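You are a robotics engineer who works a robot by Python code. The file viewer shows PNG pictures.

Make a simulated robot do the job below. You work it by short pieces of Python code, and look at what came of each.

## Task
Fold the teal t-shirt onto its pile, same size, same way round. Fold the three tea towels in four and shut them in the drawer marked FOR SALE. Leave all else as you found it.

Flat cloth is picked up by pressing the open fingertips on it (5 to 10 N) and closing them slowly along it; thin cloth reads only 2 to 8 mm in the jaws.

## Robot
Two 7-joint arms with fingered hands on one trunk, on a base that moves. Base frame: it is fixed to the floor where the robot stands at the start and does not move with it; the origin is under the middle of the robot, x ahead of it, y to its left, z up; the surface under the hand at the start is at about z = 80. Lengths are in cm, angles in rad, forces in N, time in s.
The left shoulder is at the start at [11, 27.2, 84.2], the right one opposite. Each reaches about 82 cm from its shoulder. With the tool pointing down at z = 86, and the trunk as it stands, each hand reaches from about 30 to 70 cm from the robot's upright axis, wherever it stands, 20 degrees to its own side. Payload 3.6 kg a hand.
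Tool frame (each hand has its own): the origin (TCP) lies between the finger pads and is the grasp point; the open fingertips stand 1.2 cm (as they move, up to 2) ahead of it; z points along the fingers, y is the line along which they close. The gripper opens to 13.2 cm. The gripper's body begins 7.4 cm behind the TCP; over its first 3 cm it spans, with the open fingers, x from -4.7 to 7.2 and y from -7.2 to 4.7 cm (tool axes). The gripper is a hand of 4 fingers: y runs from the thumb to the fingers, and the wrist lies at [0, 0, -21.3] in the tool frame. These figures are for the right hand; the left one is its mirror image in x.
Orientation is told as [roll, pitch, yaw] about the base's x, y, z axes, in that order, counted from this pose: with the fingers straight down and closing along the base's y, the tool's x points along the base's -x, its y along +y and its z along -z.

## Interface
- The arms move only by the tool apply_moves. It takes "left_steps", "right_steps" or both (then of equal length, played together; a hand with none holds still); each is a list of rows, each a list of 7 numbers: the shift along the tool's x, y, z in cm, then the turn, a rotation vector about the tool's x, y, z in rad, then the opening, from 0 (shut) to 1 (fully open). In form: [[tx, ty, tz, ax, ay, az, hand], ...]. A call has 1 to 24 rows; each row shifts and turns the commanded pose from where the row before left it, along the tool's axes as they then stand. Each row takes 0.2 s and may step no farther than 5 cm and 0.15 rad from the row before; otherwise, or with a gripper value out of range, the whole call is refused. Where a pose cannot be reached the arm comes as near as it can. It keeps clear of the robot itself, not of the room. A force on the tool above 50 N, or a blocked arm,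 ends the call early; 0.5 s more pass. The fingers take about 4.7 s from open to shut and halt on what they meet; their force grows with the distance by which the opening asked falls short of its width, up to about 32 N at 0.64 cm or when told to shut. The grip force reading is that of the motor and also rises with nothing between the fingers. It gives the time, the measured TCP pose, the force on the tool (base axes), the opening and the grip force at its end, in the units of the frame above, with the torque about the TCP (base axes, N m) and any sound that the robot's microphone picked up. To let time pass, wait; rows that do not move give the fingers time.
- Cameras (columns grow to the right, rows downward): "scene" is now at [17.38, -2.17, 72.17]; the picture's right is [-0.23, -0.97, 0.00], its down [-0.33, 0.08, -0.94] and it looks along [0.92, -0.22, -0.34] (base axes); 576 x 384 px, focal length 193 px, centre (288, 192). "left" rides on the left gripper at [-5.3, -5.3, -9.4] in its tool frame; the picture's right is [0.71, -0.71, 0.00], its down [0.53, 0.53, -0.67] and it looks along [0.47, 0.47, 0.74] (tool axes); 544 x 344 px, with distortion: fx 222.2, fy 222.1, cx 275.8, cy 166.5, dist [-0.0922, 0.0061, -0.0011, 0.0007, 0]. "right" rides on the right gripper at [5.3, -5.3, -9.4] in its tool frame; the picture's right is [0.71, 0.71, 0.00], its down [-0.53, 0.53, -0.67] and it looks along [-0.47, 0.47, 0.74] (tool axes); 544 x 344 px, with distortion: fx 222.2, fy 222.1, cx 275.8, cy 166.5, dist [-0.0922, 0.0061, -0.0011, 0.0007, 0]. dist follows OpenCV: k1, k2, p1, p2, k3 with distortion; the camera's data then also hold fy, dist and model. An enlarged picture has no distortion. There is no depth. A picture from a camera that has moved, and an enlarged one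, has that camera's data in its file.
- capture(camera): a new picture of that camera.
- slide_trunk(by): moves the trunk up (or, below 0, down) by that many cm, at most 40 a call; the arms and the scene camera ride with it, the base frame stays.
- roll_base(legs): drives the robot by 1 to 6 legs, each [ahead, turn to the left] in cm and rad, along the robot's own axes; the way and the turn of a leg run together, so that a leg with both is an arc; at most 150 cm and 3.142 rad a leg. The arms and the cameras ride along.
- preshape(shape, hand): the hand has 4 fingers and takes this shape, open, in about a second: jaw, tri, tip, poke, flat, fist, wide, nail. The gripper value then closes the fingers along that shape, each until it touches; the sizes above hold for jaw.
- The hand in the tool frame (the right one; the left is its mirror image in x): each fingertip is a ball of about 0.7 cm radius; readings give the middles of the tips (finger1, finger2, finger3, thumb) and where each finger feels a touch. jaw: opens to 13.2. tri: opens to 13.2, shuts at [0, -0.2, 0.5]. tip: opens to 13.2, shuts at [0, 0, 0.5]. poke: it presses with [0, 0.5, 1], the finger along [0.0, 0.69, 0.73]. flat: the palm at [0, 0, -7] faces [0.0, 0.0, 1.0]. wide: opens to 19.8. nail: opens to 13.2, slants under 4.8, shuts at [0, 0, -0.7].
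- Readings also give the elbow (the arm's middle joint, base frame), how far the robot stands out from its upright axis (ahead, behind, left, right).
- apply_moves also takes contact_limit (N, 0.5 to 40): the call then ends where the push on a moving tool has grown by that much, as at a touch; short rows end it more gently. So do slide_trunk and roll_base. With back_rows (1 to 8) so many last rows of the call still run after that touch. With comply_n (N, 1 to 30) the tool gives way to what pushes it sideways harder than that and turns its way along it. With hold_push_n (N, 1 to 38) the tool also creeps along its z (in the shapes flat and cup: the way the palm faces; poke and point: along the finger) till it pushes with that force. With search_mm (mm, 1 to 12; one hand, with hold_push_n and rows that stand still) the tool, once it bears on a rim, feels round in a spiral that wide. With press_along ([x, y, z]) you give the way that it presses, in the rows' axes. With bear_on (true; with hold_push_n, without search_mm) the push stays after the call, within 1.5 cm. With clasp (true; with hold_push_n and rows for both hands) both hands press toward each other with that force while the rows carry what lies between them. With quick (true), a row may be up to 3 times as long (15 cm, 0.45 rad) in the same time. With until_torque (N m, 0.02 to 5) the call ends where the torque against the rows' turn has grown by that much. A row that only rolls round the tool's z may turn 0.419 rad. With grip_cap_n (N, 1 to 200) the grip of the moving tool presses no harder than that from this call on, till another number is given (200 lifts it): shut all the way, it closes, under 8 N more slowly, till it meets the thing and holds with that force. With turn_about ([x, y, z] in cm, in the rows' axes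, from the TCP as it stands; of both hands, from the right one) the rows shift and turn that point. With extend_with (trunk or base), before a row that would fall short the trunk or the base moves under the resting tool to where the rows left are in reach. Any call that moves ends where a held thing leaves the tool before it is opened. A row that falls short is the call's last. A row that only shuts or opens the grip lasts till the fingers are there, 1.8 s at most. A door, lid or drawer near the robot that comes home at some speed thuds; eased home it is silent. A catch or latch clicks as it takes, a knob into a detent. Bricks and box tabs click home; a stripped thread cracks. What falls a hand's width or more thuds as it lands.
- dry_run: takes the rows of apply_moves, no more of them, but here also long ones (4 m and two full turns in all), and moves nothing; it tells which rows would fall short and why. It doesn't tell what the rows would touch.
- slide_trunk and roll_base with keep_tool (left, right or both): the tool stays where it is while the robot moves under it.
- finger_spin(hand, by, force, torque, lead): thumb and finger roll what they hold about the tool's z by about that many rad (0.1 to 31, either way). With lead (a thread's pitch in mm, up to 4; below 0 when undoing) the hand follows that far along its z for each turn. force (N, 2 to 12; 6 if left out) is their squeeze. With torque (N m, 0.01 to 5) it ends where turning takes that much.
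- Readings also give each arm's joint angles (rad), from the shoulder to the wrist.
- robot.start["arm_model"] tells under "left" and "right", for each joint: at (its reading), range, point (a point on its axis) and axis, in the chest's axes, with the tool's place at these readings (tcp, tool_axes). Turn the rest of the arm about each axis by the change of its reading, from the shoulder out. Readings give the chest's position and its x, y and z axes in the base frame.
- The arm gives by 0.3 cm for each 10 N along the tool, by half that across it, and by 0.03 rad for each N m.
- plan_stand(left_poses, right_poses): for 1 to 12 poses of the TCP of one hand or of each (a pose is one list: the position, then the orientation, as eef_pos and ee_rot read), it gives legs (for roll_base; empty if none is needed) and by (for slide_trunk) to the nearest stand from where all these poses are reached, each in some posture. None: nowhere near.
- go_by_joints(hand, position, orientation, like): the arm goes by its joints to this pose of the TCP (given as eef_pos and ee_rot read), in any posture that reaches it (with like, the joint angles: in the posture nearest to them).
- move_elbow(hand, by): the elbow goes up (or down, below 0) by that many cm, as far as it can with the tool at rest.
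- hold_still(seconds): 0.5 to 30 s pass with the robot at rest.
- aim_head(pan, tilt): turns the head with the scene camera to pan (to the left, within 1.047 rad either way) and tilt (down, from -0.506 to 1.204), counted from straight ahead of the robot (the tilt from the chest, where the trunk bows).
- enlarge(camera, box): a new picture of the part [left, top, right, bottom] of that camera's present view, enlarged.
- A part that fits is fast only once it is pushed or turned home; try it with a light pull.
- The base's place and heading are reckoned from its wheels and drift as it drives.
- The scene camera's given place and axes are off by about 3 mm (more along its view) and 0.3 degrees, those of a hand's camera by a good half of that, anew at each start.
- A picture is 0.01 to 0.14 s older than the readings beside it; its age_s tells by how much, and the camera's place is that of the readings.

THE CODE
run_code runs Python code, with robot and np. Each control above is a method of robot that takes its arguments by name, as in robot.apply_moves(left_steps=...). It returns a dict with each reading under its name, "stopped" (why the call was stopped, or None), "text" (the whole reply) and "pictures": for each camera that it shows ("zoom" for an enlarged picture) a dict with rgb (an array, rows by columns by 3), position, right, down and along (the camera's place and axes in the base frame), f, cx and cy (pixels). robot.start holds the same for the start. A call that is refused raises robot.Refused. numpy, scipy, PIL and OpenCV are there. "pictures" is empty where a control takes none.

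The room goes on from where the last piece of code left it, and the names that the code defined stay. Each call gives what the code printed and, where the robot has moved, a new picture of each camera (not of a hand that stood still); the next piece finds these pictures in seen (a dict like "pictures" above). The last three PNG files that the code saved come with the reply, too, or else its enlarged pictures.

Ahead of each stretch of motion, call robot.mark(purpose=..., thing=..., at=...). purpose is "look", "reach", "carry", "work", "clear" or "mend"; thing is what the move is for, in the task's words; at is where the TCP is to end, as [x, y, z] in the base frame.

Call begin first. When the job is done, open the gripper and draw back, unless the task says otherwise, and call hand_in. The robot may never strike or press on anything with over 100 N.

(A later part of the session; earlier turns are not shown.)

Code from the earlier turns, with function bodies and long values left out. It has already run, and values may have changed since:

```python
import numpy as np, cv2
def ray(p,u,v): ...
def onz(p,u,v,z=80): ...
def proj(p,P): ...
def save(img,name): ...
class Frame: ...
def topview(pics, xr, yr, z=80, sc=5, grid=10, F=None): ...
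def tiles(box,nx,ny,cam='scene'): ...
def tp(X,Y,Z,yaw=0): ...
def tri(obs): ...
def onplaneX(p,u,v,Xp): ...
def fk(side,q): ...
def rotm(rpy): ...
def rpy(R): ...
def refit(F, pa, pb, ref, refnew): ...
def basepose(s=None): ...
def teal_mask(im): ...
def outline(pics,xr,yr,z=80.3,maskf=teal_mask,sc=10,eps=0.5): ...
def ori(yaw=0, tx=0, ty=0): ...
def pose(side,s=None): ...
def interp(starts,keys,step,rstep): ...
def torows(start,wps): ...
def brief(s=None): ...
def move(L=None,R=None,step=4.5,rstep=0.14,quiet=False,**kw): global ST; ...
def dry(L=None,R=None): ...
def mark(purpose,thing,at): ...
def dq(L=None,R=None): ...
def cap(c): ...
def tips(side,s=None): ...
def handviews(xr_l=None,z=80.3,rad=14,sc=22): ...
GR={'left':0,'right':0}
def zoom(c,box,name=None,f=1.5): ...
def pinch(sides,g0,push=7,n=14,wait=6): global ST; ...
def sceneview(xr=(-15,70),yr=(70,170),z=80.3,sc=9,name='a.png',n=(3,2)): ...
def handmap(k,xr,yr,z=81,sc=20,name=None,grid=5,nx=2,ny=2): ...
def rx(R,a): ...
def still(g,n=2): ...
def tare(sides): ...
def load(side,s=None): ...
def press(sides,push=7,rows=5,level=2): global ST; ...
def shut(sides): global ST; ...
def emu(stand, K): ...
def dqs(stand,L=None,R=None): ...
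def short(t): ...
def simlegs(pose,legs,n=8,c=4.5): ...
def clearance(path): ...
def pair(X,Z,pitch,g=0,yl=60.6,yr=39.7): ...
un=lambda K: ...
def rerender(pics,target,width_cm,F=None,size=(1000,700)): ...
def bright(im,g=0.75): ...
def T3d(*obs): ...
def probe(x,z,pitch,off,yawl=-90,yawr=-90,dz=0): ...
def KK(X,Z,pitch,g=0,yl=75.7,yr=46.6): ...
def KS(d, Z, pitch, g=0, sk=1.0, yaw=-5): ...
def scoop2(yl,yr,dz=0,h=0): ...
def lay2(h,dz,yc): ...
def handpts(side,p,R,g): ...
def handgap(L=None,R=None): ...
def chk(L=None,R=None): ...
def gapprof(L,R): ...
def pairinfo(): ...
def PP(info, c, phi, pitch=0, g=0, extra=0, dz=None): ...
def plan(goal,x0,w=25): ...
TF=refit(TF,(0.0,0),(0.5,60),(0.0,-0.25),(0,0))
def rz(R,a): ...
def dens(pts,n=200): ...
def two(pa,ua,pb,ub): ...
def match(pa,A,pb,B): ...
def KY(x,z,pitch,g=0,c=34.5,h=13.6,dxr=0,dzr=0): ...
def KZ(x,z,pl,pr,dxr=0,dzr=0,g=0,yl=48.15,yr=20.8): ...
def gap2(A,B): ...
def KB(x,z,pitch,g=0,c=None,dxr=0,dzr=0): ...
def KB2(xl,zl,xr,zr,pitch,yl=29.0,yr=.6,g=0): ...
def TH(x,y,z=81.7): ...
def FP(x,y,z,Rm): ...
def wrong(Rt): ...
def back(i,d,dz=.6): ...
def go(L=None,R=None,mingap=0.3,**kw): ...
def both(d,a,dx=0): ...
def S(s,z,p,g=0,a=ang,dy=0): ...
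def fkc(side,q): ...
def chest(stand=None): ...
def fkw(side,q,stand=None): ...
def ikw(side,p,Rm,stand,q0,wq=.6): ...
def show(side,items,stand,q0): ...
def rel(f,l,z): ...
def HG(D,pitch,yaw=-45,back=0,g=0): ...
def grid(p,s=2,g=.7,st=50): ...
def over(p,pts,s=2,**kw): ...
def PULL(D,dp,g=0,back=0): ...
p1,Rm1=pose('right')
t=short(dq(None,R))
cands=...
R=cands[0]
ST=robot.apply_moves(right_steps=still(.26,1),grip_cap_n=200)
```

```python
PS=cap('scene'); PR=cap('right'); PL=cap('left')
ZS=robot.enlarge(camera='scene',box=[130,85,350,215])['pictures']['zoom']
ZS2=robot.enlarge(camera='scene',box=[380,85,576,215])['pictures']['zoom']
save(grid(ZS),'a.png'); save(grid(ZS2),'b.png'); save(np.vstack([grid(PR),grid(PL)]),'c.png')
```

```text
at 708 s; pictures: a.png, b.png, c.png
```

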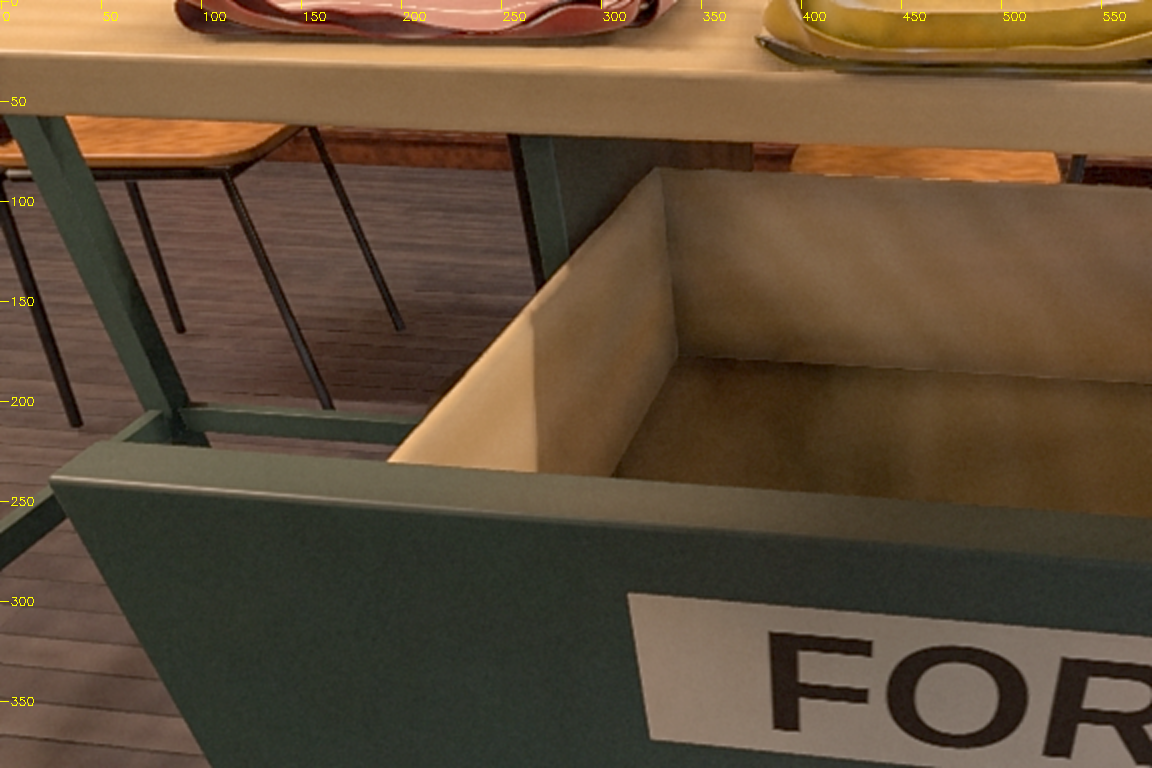

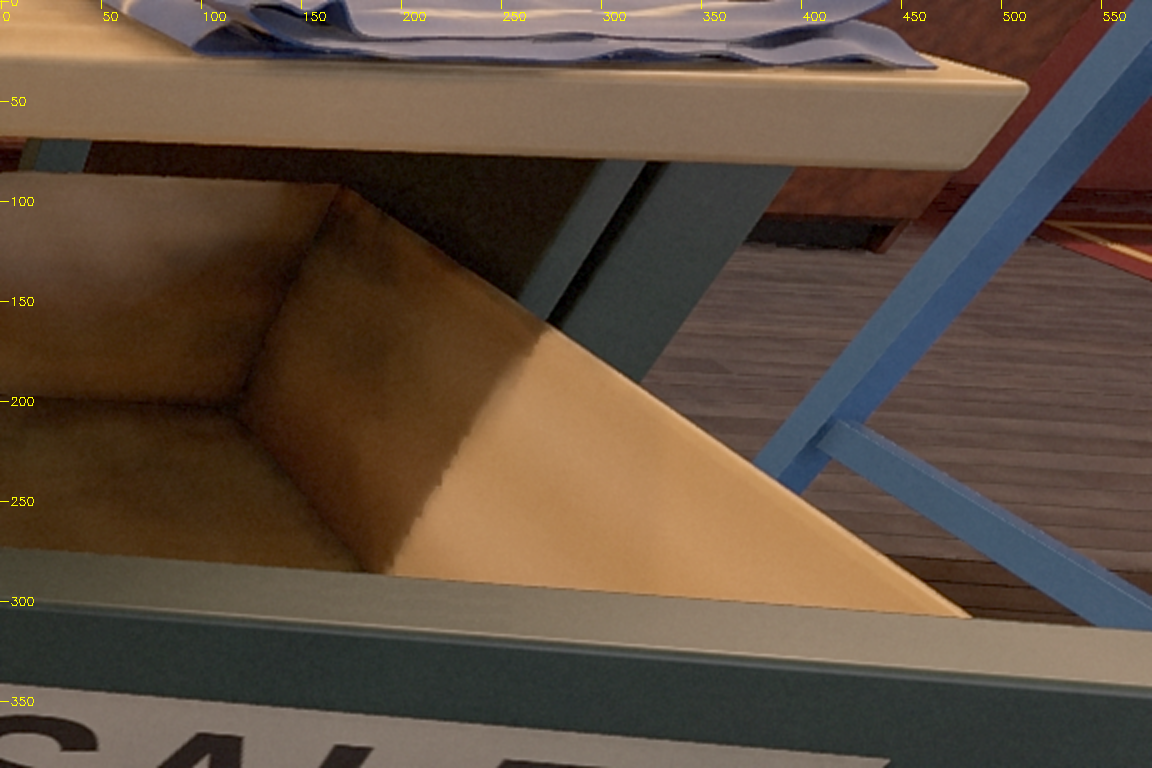

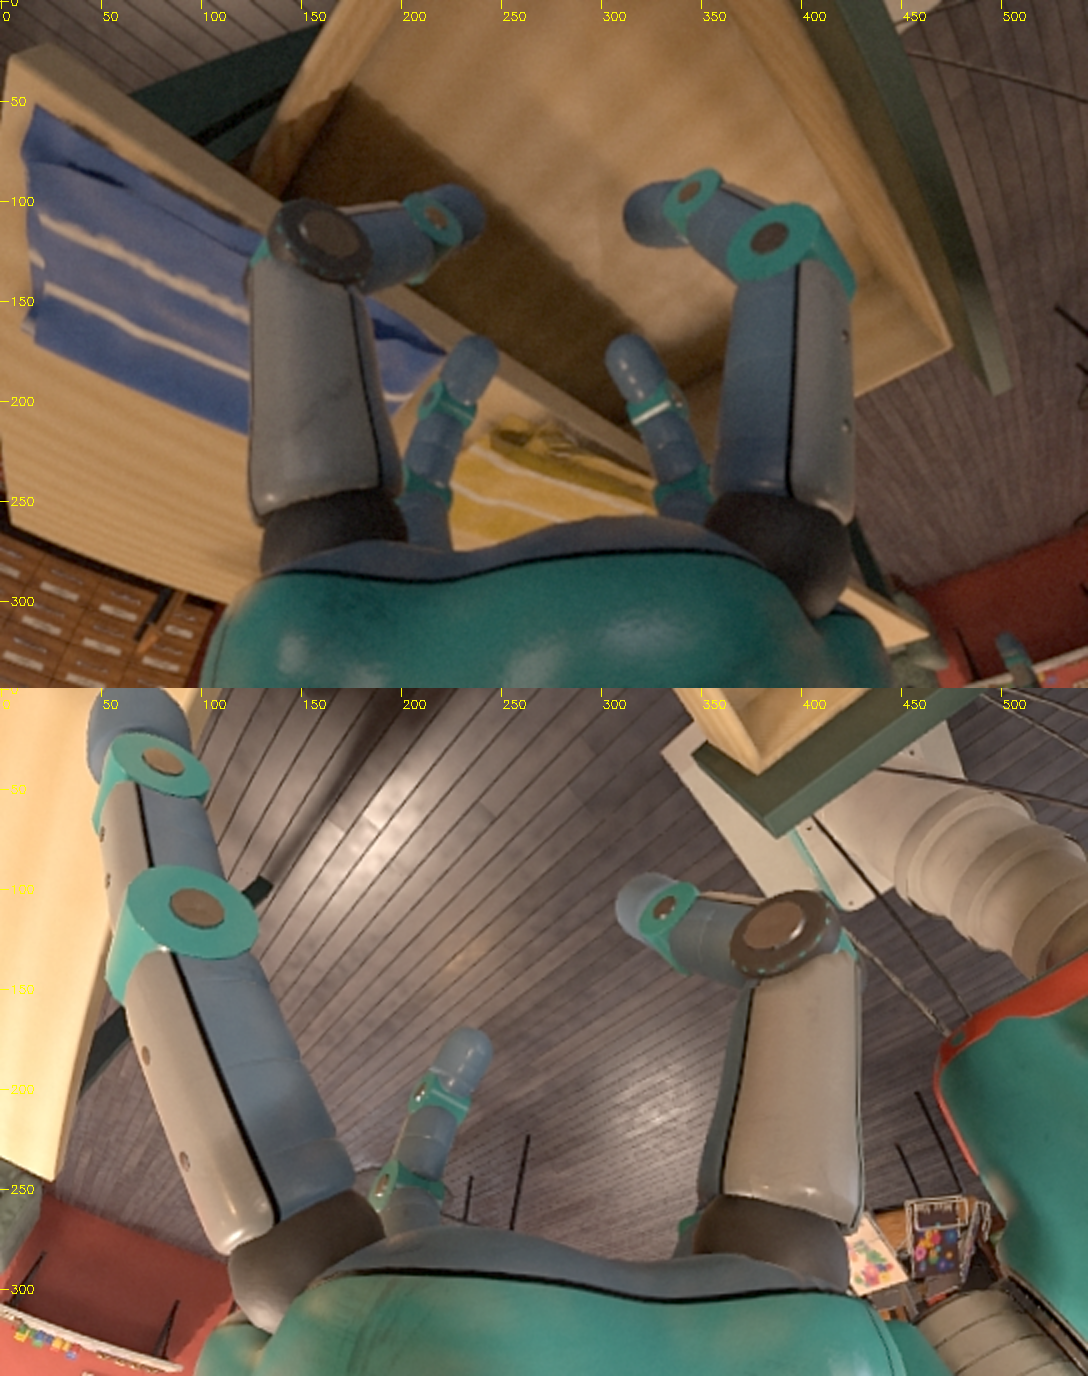

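```python
print('front outer top left'); T3d((ZS,25,238),(PL,388,74)); T3d((PR,506,192),(PL,388,74)); T3d((ZS,25,238),(PR,506,192))
print('front inner top left'); T3d((ZS,49,220),(PL,379,64)) 
print('box outer top left front'); T3d((PR,475,173),(PL,379,42))
print('table corner'); T3d((ZS2,513,42),(PR,7,28))
print('left wall rim'); match(ZS,[(200,224),(240,182),(266,156)],PL,[(379,42),(360,22),(340,2)])
print('right wall rim'); match(ZS2,[(272,161),(350,214),(420,262)],PR,[(125,83),(143,44),(166,0)])
print('right floor edge'); match(ZS2,[(150,240),(180,278)],PR,[(150,83),(175,43),(200,0)])
for z in (71,72,73):
    print(z,'back-left top',TF.t(onz(ZS,329,85,z)),'back-right top',TF.t(onz(ZS2,171,92,z)))
for z in (57,58,59,60):
    print(z,'back-left floor',TF.t(onz(ZS,339,178,z)),'back-right floor',TF.t(onz(ZS2,120,201,z)),'R: front floor',TF.t(onz(PR,371,6,z)),TF.t(onz(PR,404,90,z)),'right floor',TF.t(onz(PR,175,43,z)))
print('table edge R',TF.t(onz(PR,100,90,80)),TF.t(onz(PR,290,221,80)),'L',TF.t(onz(PL,27,246,80)),TF.t(onz(PL,43,180,80)),TF.t(onz(PL,100,10,80)))
```

```text
front outer top left
[-27.61  64.51  76.73] [0.02 0.02]
[-28.18  64.46  76.53] [0.4 0.4]
[-28.35  63.69  77.17] [0.06 0.06]
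front inner top left
[-25.77  64.73  76.62] [0. 0.]
box outer top left front
[-26.11  62.64  71.41] [0.28 0.28]
table corner
[-1.94  1.13 80.42] [0.65 0.65]
left wall rim
(200, 224) [-17.2  62.3  71.6] err 1.99 [340.   2.] range [-17.6  62.   71.9] [-17.2  62.3  71.6]
(240, 182) [-15.3  59.6  74. ] err 5.22 [340.   2.] range [-16.   59.3  74.3] [-15.3  59.6  74. ]
(266, 156) [-14.5  57.8  75.5] err 7.27 [340.   2.] range [-15.2  57.4  75.9] [-14.5  57.8  75.5]
right wall rim
(272, 161) [-2.8 10.1 72.3] err 0.01 [139.  52.] range [-2.6 10.  72.2] [-3.  10.3 72.4]
(350, 214) [-9.7  9.4 71.9] err 0.53 [166.   0.] range [-9.6  9.3 71.8] [-9.7  9.4 71.9]
(420, 262) [-12.6   6.6  70.5] err 4.66 [166.   0.] range [-12.5   6.5  70.4] [-12.6   6.6  70.5]
right floor edge
(150, 240) [ 3.  11.4 62.2] err 0.03 [160.  67.] range [ 3.3 11.2 62. ] [ 2.7 11.6 62.3]
(180, 278) [-2.6 11.3 61.8] err 0.02 [177.  40.] range [-2.3 11.1 61.7] [-2.8 11.5 62. ]
71 back-left top [17.34 62.   71.  ] back-right top [17.05  7.34 71.  ]
72 back-left top [13.9  61.02 72.  ] back-right top [13.63  9.35 72.  ]
73 back-left top [10.46 60.04 73.  ] back-right top [10.21 11.36 73.  ]
57 back-left floor [21.09 62.98 57.  ] back-right floor [21.21  4.77 57.  ] R: front floor [-27.24  29.98  57.  ] [-24.74  47.53  57.  ] right floor [ 0.22 10.64 57.  ]
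58 back-left floor [19.03 62.39 58.  ] back-right floor [19.14  5.99 58.  ] R: front floor [-27.02  29.66  58.  ] [-24.59  46.8   58.  ] right floor [-0.22 10.78 58.  ]
59 back-left floor [16.96 61.81 59.  ] back-right floor [17.07  7.21 59.  ] R: front floor [-26.81  29.34  59.  ] [-24.43  46.07  59.  ] right floor [-0.65 10.92 59.  ]
60 back-left floor [14.9  61.22 60.  ] back-right floor [15.    8.43 60.  ] R: front floor [-26.59  29.03  60.  ] [-24.28  45.33  60.  ] right floor [-1.09 11.06 60.  ]
table edge R [-1.33 10.54 80.  ] [ 0.1  38.41 80.  ] L [  0.7 156.7  80. ] [ -0.21 115.81  80.  ] [-0.3  81.38 80.  ]
at 708 s; pictures: none, as the robot has not moved
```

```python
mark('reach','blue tea towel',(8.5,24,83))
ST=robot.roll_base(legs=[[11,-.02]]); brief()
ST=robot.preshape(shape='tip',hand='right'); GR['right']=1.0
print(np.round(tips('right'),1))
save(handviews(z=80.6,rad=20,sc=16),'a.png')
z3=robot.enlarge(camera='scene',box=[400,45,576,135])['pictures']['zoom']; save(grid(z3),'b.png')
```

```text
L [-5.03 72.54 95.07] z [ 0.  0. -1.] y [0.01 1.   0.  ] F [ 0.28  0.04 -0.2 ] w 5.32 gf 0.0 q [ 1.44  1.2  -0.83  1.8   1.75 -1.91  2.53]
R [-2.34 21.09 89.85] z [-0.    0.01 -1.  ] y [0.02 1.   0.01] F [ 1.28  0.05 -0.2 ] w 5.36 gf 0.0 q [ 1.51  1.   -1.03  1.72  1.68 -1.76 -0.5 ]
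base [-50.9  43.2  -0. ] chest z 101.21 t 709.8 stopped None
[[-11.8  21.3  90.6]
 [ -2.3  28.2  89.3]
 [  6.5  20.9  90.4]
 [ -2.5  14.   89.2]]
at 711 s; pictures: scene, right, left, a.png, b.png
```

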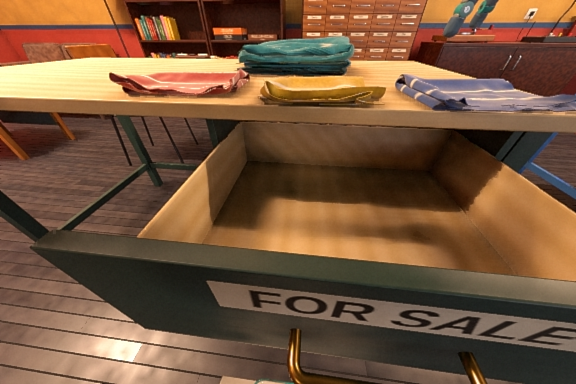

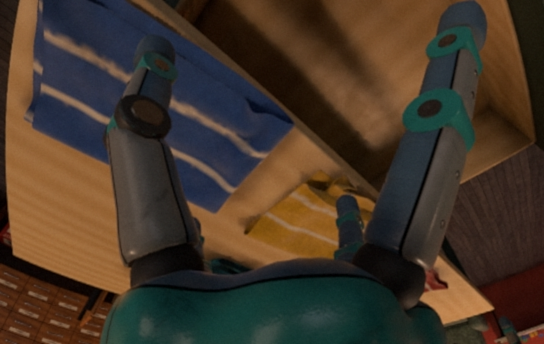

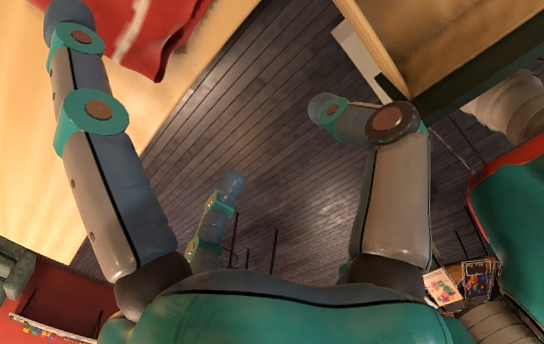

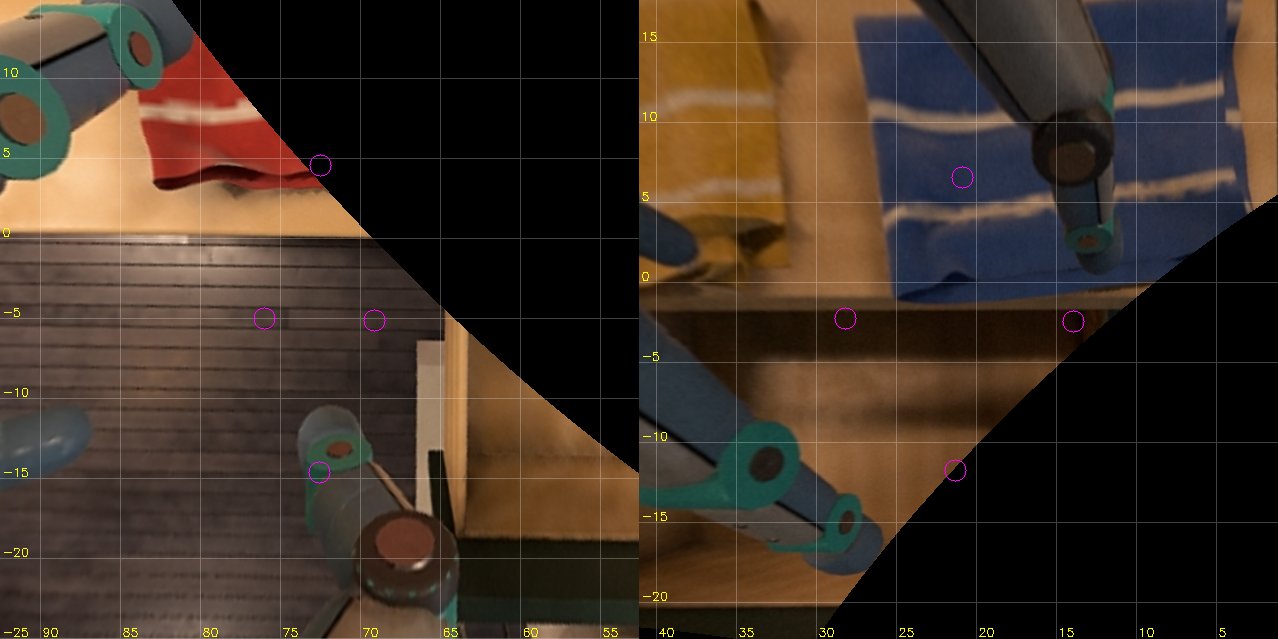

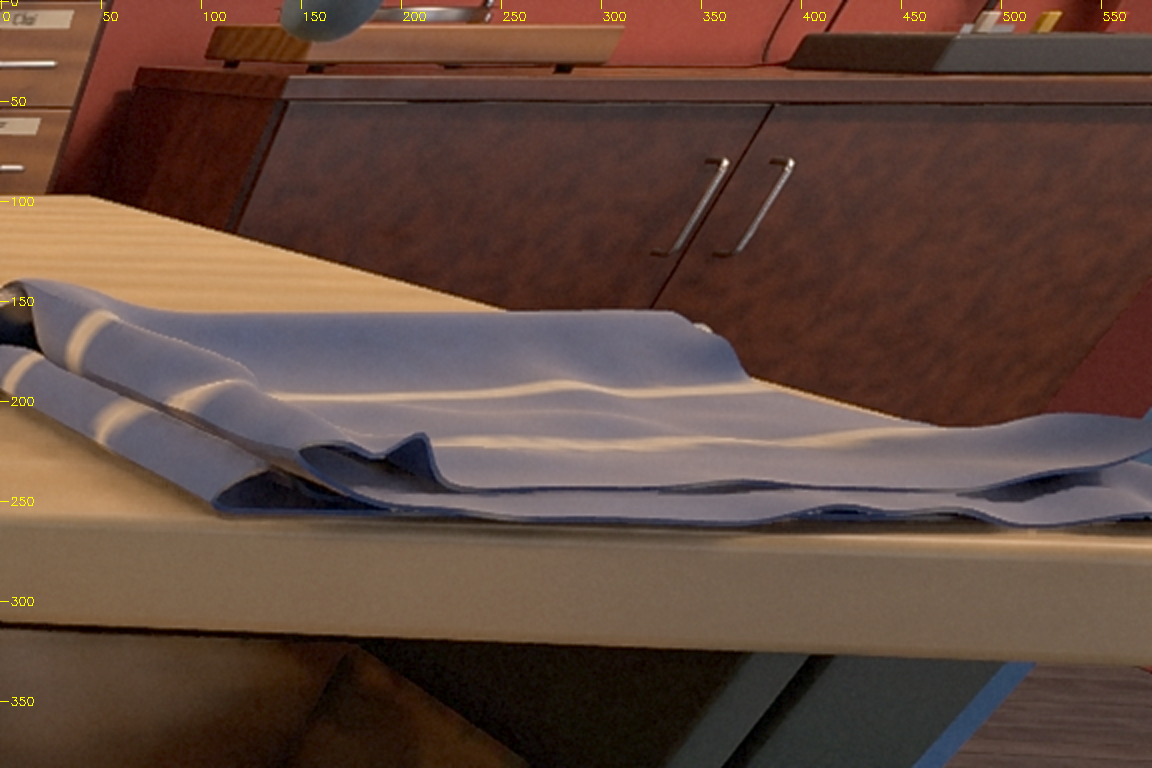

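```python
RB=rx(ori(5),.06)
R=[(np.array([3,23,88.]),rx(ori(3),.03),.38),(np.array([7.4,24.0,85.3]),RB,.38)]
if go(None,R,step=.9):
    print(np.round(tips('right'),2))
    PR=cap('right'); save(grid(PR),'a.png')
    ZS=robot.enlarge(camera='scene',box=[370,40,490,120])['pictures']['zoom']; save(grid(ZS),'b.png')
    hv=handviews(z=80.6,rad=14,sc=26); save(hv[:,hv.shape[1]//2:],'c.png')
```

```text
reach OK | hand gap (34.3, 0.88)
L [-5.07 72.54 95.08] z [ 0.  0. -1.] y [0.01 1.   0.  ] F [0.26 0.18 0.3 ] w 5.32 gf 0.1 q [ 1.44  1.2  -0.83  1.8   1.75 -1.91  2.53]
R [ 7.38 24.05 85.29] z [ 0.   -0.06 -1.  ] y [-0.08  0.99 -0.06] F [ 1.26  0.19 -0.2 ] w 4.94 gf 0.0 q [ 1.57  0.69 -1.14  1.19  1.5  -1.72 -0.85]
base [-50.9  43.2  -0. ] chest z 101.21 t 713.7 stopped None
   > right joints allow a turn about the tool's z of: [3.84, -2.094]
[[-1.77 23.32 85.91]
 [ 7.07 27.18 84.65]
 [16.49 24.88 85.75]
 [ 7.63 20.82 84.98]]
at 714 s; pictures: scene, right, a.png, b.png, c.png
```

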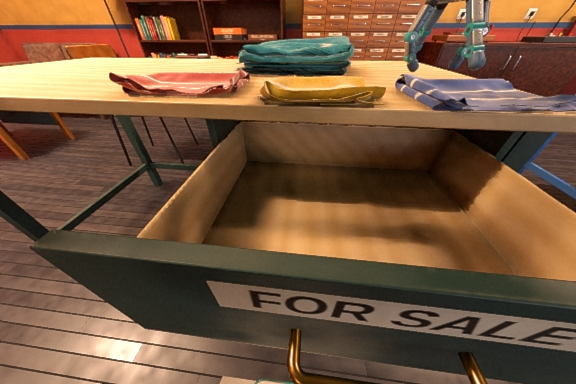

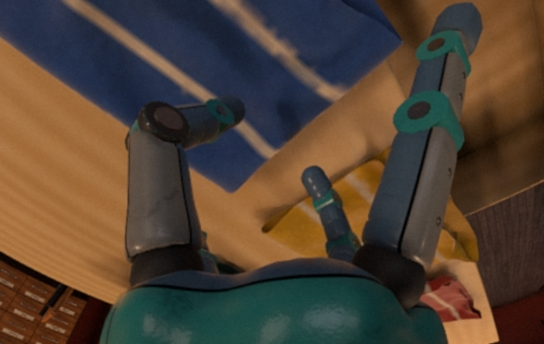

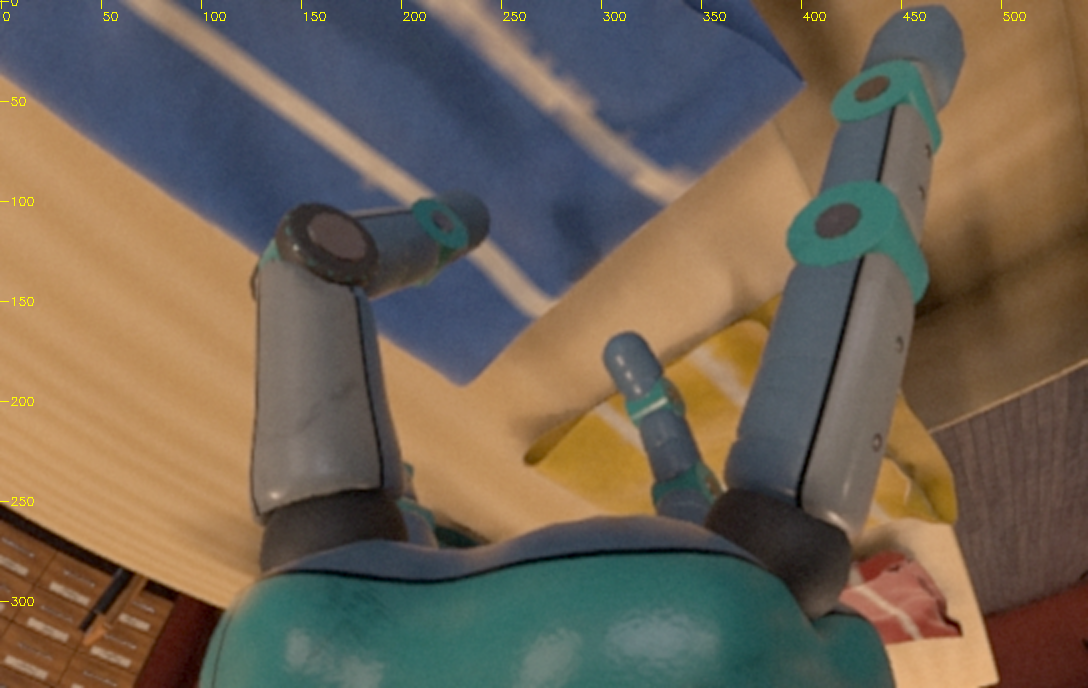

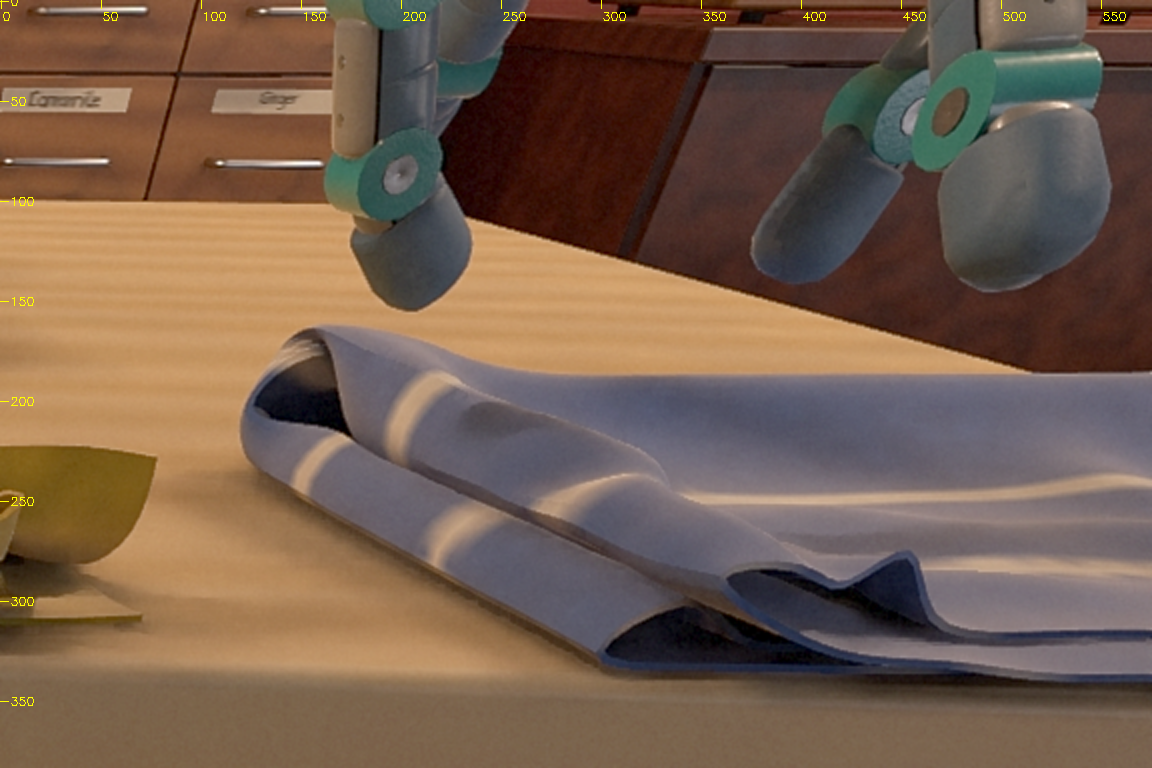

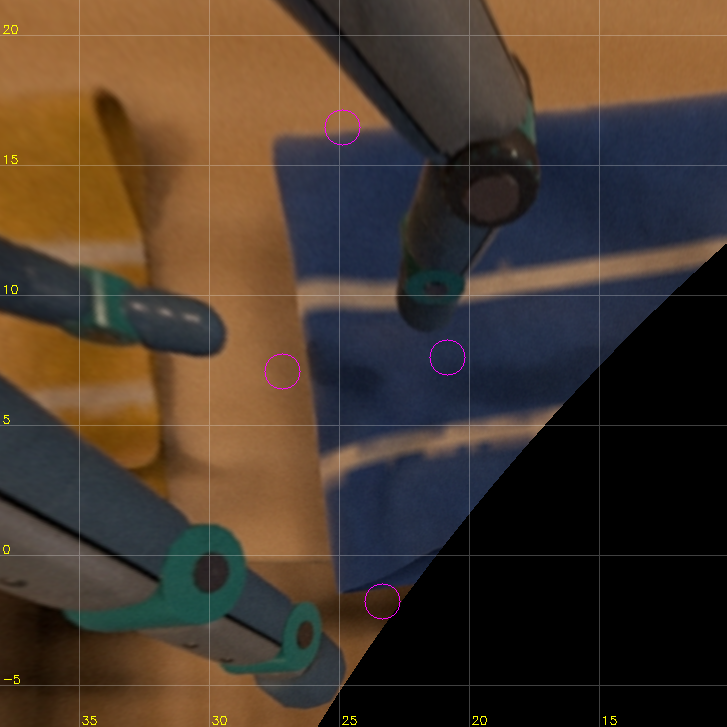

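```python
R=[(np.array([7.3,24.15,82.2]),RB,.38)]
if go(None,R,step=1.2):
    tare(['right']); press(['right'],push=6,rows=5); brief(); print(np.round(tips('right'),2))
    ZS=robot.enlarge(camera='scene',box=[370,50,490,130])['pictures']['zoom']; save(grid(ZS),'b.png')
```

```text
reach OK | hand gap (34.2, 0.33)
L [-5.07 72.54 95.08] z [ 0.  0. -1.] y [0.01 1.   0.  ] F [0.04 0.22 0.3 ] w 5.32 gf 0.0 q [ 1.44  1.2  -0.83  1.8   1.75 -1.91  2.53]
R [ 7.3  24.04 82.21] z [ 0.   -0.06 -1.  ] y [-0.09  0.99 -0.06] F [ 0.8  -0.09 -0.3 ] w 4.94 gf 0.1 q [ 1.52  0.68 -1.16  1.2   1.47 -1.68 -0.85]
base [-50.9  43.2  -0. ] chest z 101.21 t 714.7 stopped None
   > right joints allow a turn about the tool's z of: [3.84, -2.094]
 press right f 3.1 y 2.15 x -0.02 h 3.2 z 81.09
 press right f 5.3 y 0.73 x -0.18 h 3.2 z 81.01
L [-5.1  72.56 95.08] z [ 0.  0. -1.] y [0.01 1.   0.  ] F [0.26 0.18 0.1 ] w 5.32 gf 0.0 q [ 1.44  1.2  -0.83  1.8   1.75 -1.91  2.53]
R [ 7.36 24.05 81.01] z [ 0.01 -0.04 -1.  ] y [-0.09  0.99 -0.04] F [0.86 0.49 5.  ] w 5.02 gf 0.0 q [ 1.49  0.68 -1.15  1.2   1.46 -1.65 -0.86]
base [-50.9  43.2  -0. ] chest z 101.23 t 716.7 stopped None
   > right_touch: [-, [0.1, 3.06, 1.31], -, -]
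   > right joints allow a turn about the tool's z of: [3.84, -2.094]
[[-1.79 23.24 81.59]
 [ 7.05 27.04 80.42]
 [16.46 24.95 81.51]
 [ 7.63 20.83 80.65]]
at 717 s; pictures: scene, right, b.png
```

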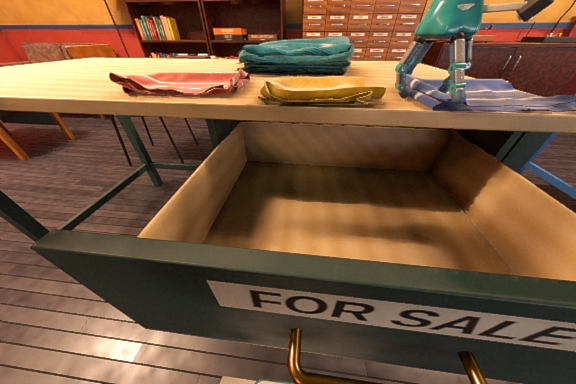

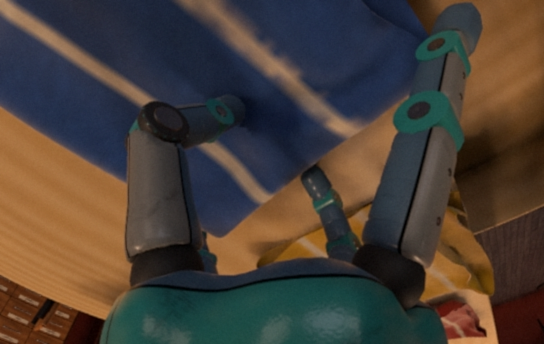

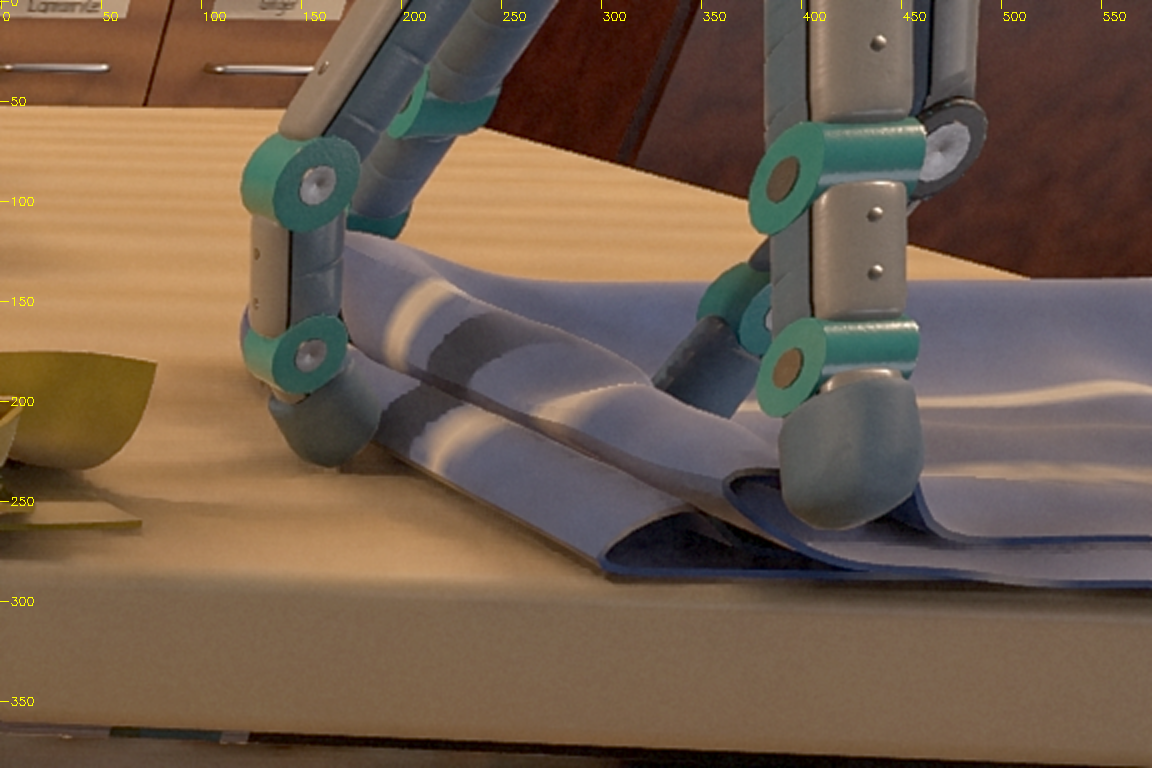

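```python
shut(['right'])
ZS=robot.enlarge(camera='scene',box=[370,50,490,130])['pictures']['zoom']; save(grid(ZS),'b.png')
save(grid(cap('right')),'a.png')
```

```text
L [-5.08 72.54 95.1 ] z [ 0.  0. -1.] y [0.01 1.   0.  ] F [0.06 0.08 0.1 ] w 5.32 gf 0.1 q [ 1.44  1.2  -0.83  1.8   1.75 -1.92  2.53]
R [ 7.32 23.97 80.82] z [ 0.   -0.04 -1.  ] y [-0.09  0.99 -0.04] F [0.74 0.33 1.2 ] w 1.25 gf 31.9 q [ 1.49  0.68 -1.15  1.2   1.46 -1.65 -0.86]
base [-50.9  43.2  -0. ] chest z 101.23 t 720.4 stopped None
   > right joints allow a turn about the tool's z of: [3.84, -2.094]
right [[8.2, -0.02, 0.18], [-0.07, -0.46, 0.42], [-8.5, -0.01, -0.09], [0.0, -1.68, 0.17]]
at 720 s; pictures: scene, right, b.png, a.png
```

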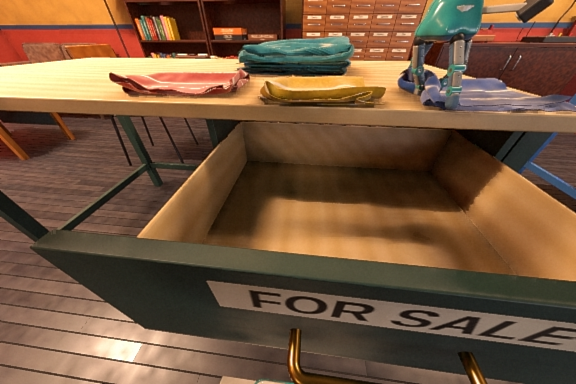

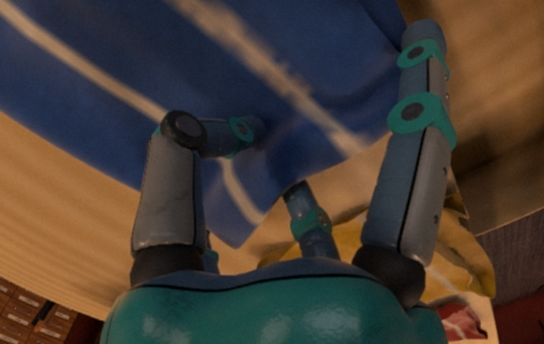

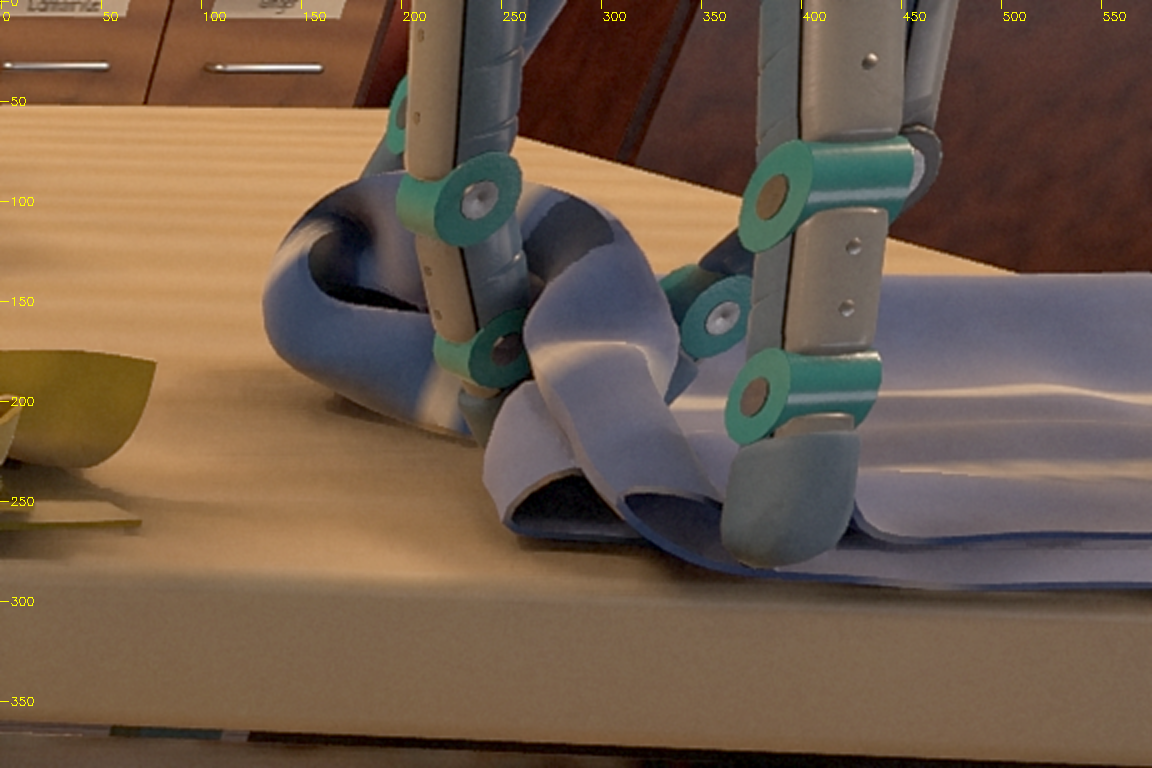

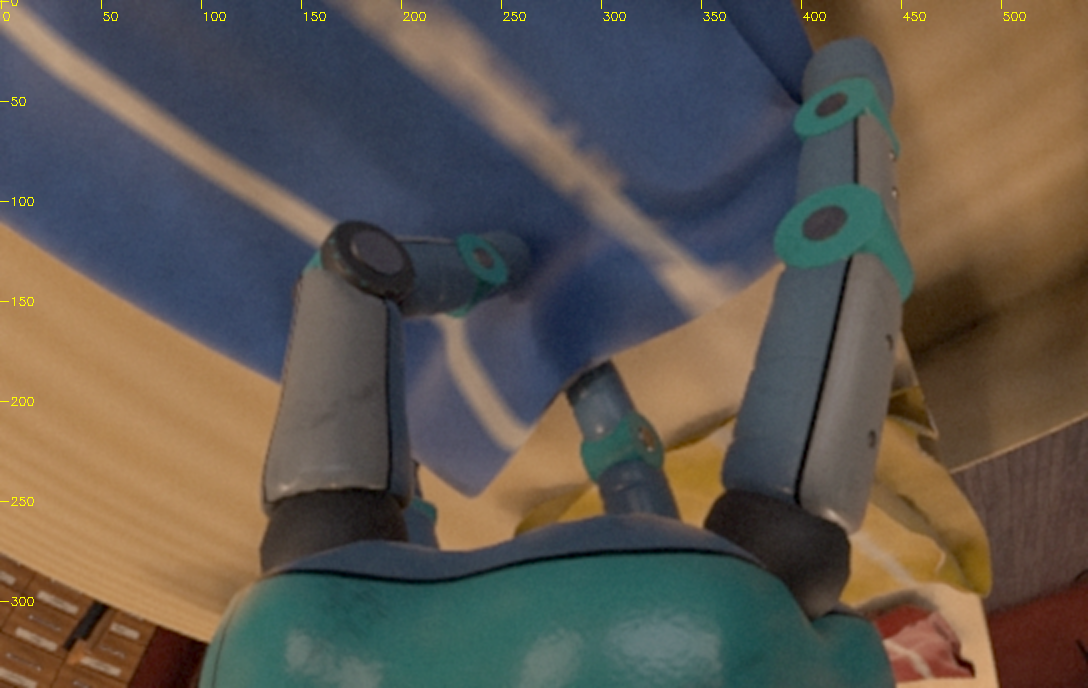

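```python
p1,Rm1=pose('right')
R=[(p1+[0,-.5,3],Rm1,0),(p1+[.2,-3,9],rx(ori(4),.02),0),(p1+[-.3,-6,15],ori(3),0)]
mark('carry','blue tea towel',(-13,31,61.5))
if go(None,R,step=2):
    ZS=robot.enlarge(camera='scene',box=[376,0,576,134])['pictures']['zoom']; save(grid(ZS),'b.png')
    save(grid(cap('right')),'a.png')
```

```text
reach OK | hand gap (34.9, 0.0)
L [-5.06 72.52 95.09] z [ 0.  0. -1.] y [0.01 1.   0.  ] F [-0.08  0.06  0.2 ] w 5.32 gf 0.0 q [ 1.44  1.2  -0.83  1.8   1.75 -1.91  2.53]
R [ 7.   17.94 95.79] z [ 0.01 -0.   -1.  ] y [-0.05  1.   -0.  ] F [ 0.84  0.13 -0.4 ] w 1.25 gf 32.0 q [ 1.71  0.87 -1.12  1.16  1.65 -1.83 -0.95]
base [-50.9  43.2  -0. ] chest z 101.26 t 723.0 stopped None
   > right joints allow a turn about the tool's z of: [4.014, -1.92]
at 724 s; pictures: scene, right, b.png, a.png
```

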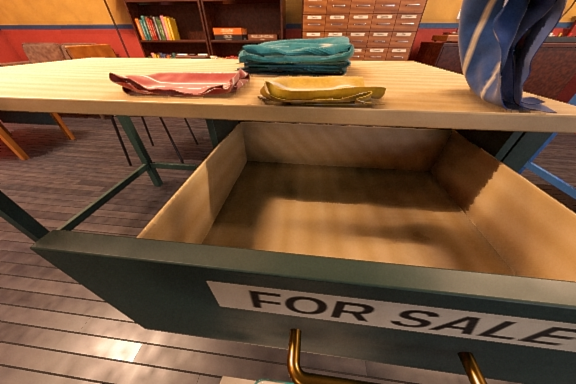

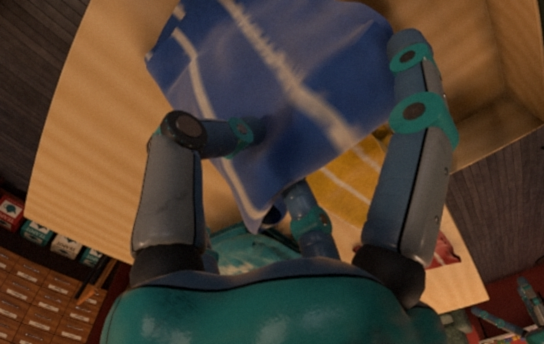

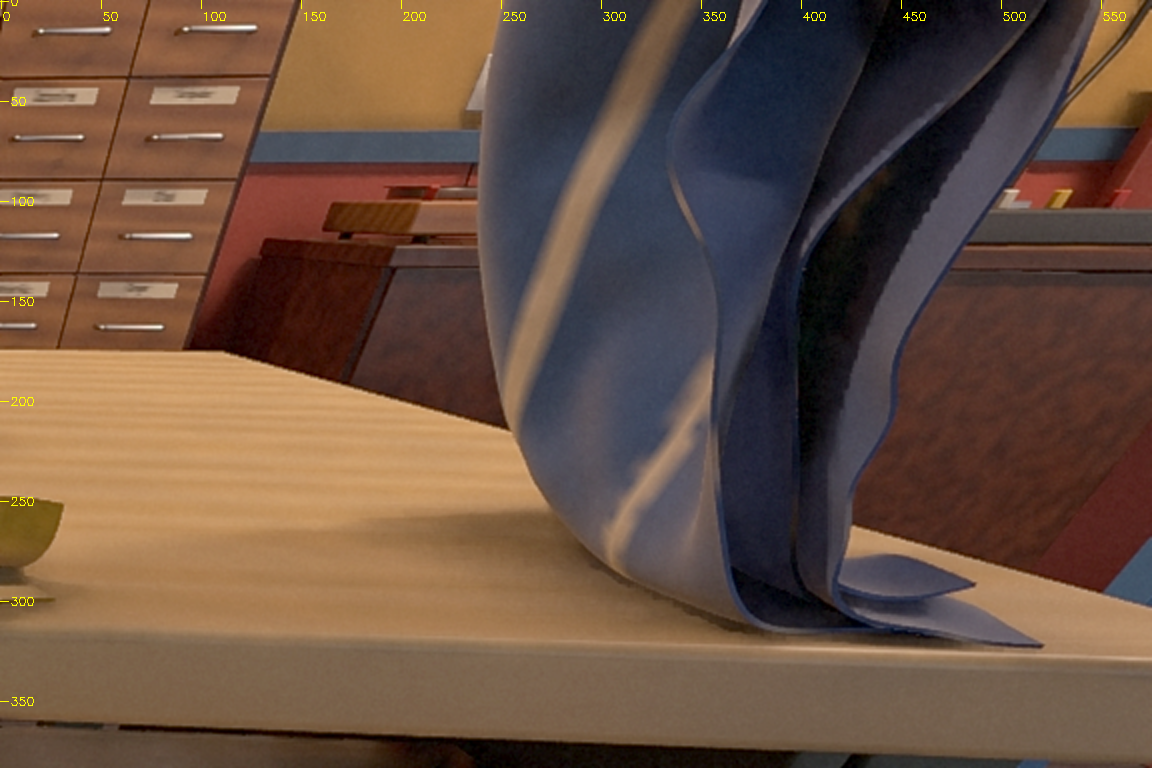

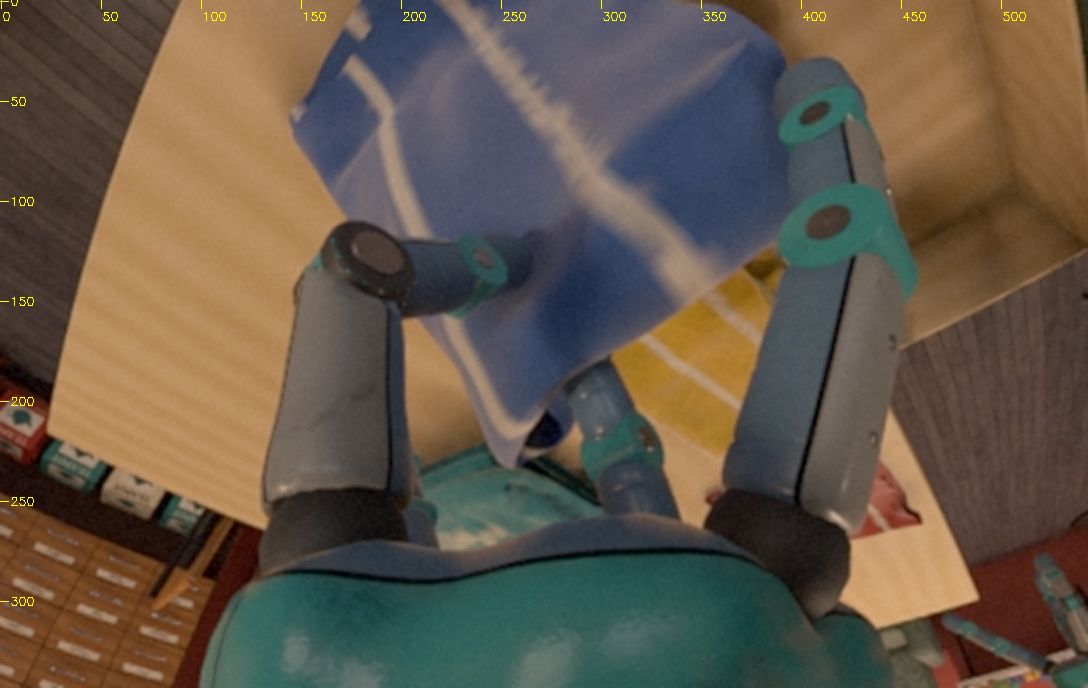

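```python
R=[(np.array([6,17,100.5]),ori(2),0),(np.array([2.5,17,103.3]),ori(1),0),(np.array([-4,17.5,103.8]),ori(0),0),(np.array([-10.5,18,102.5]),ori(0),0),(np.array([-13.3,18,98.5]),ori(0),0),(np.array([-13.5,17.5,91]),ori(0),0),(np.array([-13.5,17,84.5]),ori(0),0)]
if go(None,R,step=2.2):
    ZS=robot.enlarge(camera='scene',box=[330,60,576,290])['pictures']['zoom']; save(grid(ZS),'b.png')
    save(grid(cap('right')),'a.png')
```

```text
reach OK | hand gap (41.6, 0.69)
L [-5.06 72.52 95.09] z [ 0.  0. -1.] y [0.01 1.   0.  ] F [0.14 0.02 0.  ] w 5.32 gf 0.1 q [ 1.44  1.2  -0.82  1.8   1.75 -1.92  2.53]
R [-13.59  17.05  84.48] z [-0.01  0.01 -1.  ] y [-0.    1.    0.01] F [ 0.52  0.36 -0.3 ] w 1.25 gf 31.8 q [ 1.62  1.36 -1.39  2.24  1.75 -1.41 -0.36]
base [-50.9  43.2  -0. ] chest z 101.19 t 728.5 stopped None
   > right joints allow a turn about the tool's z of: [3.316, -2.618]
at 729 s; pictures: scene, right, b.png, a.png
```

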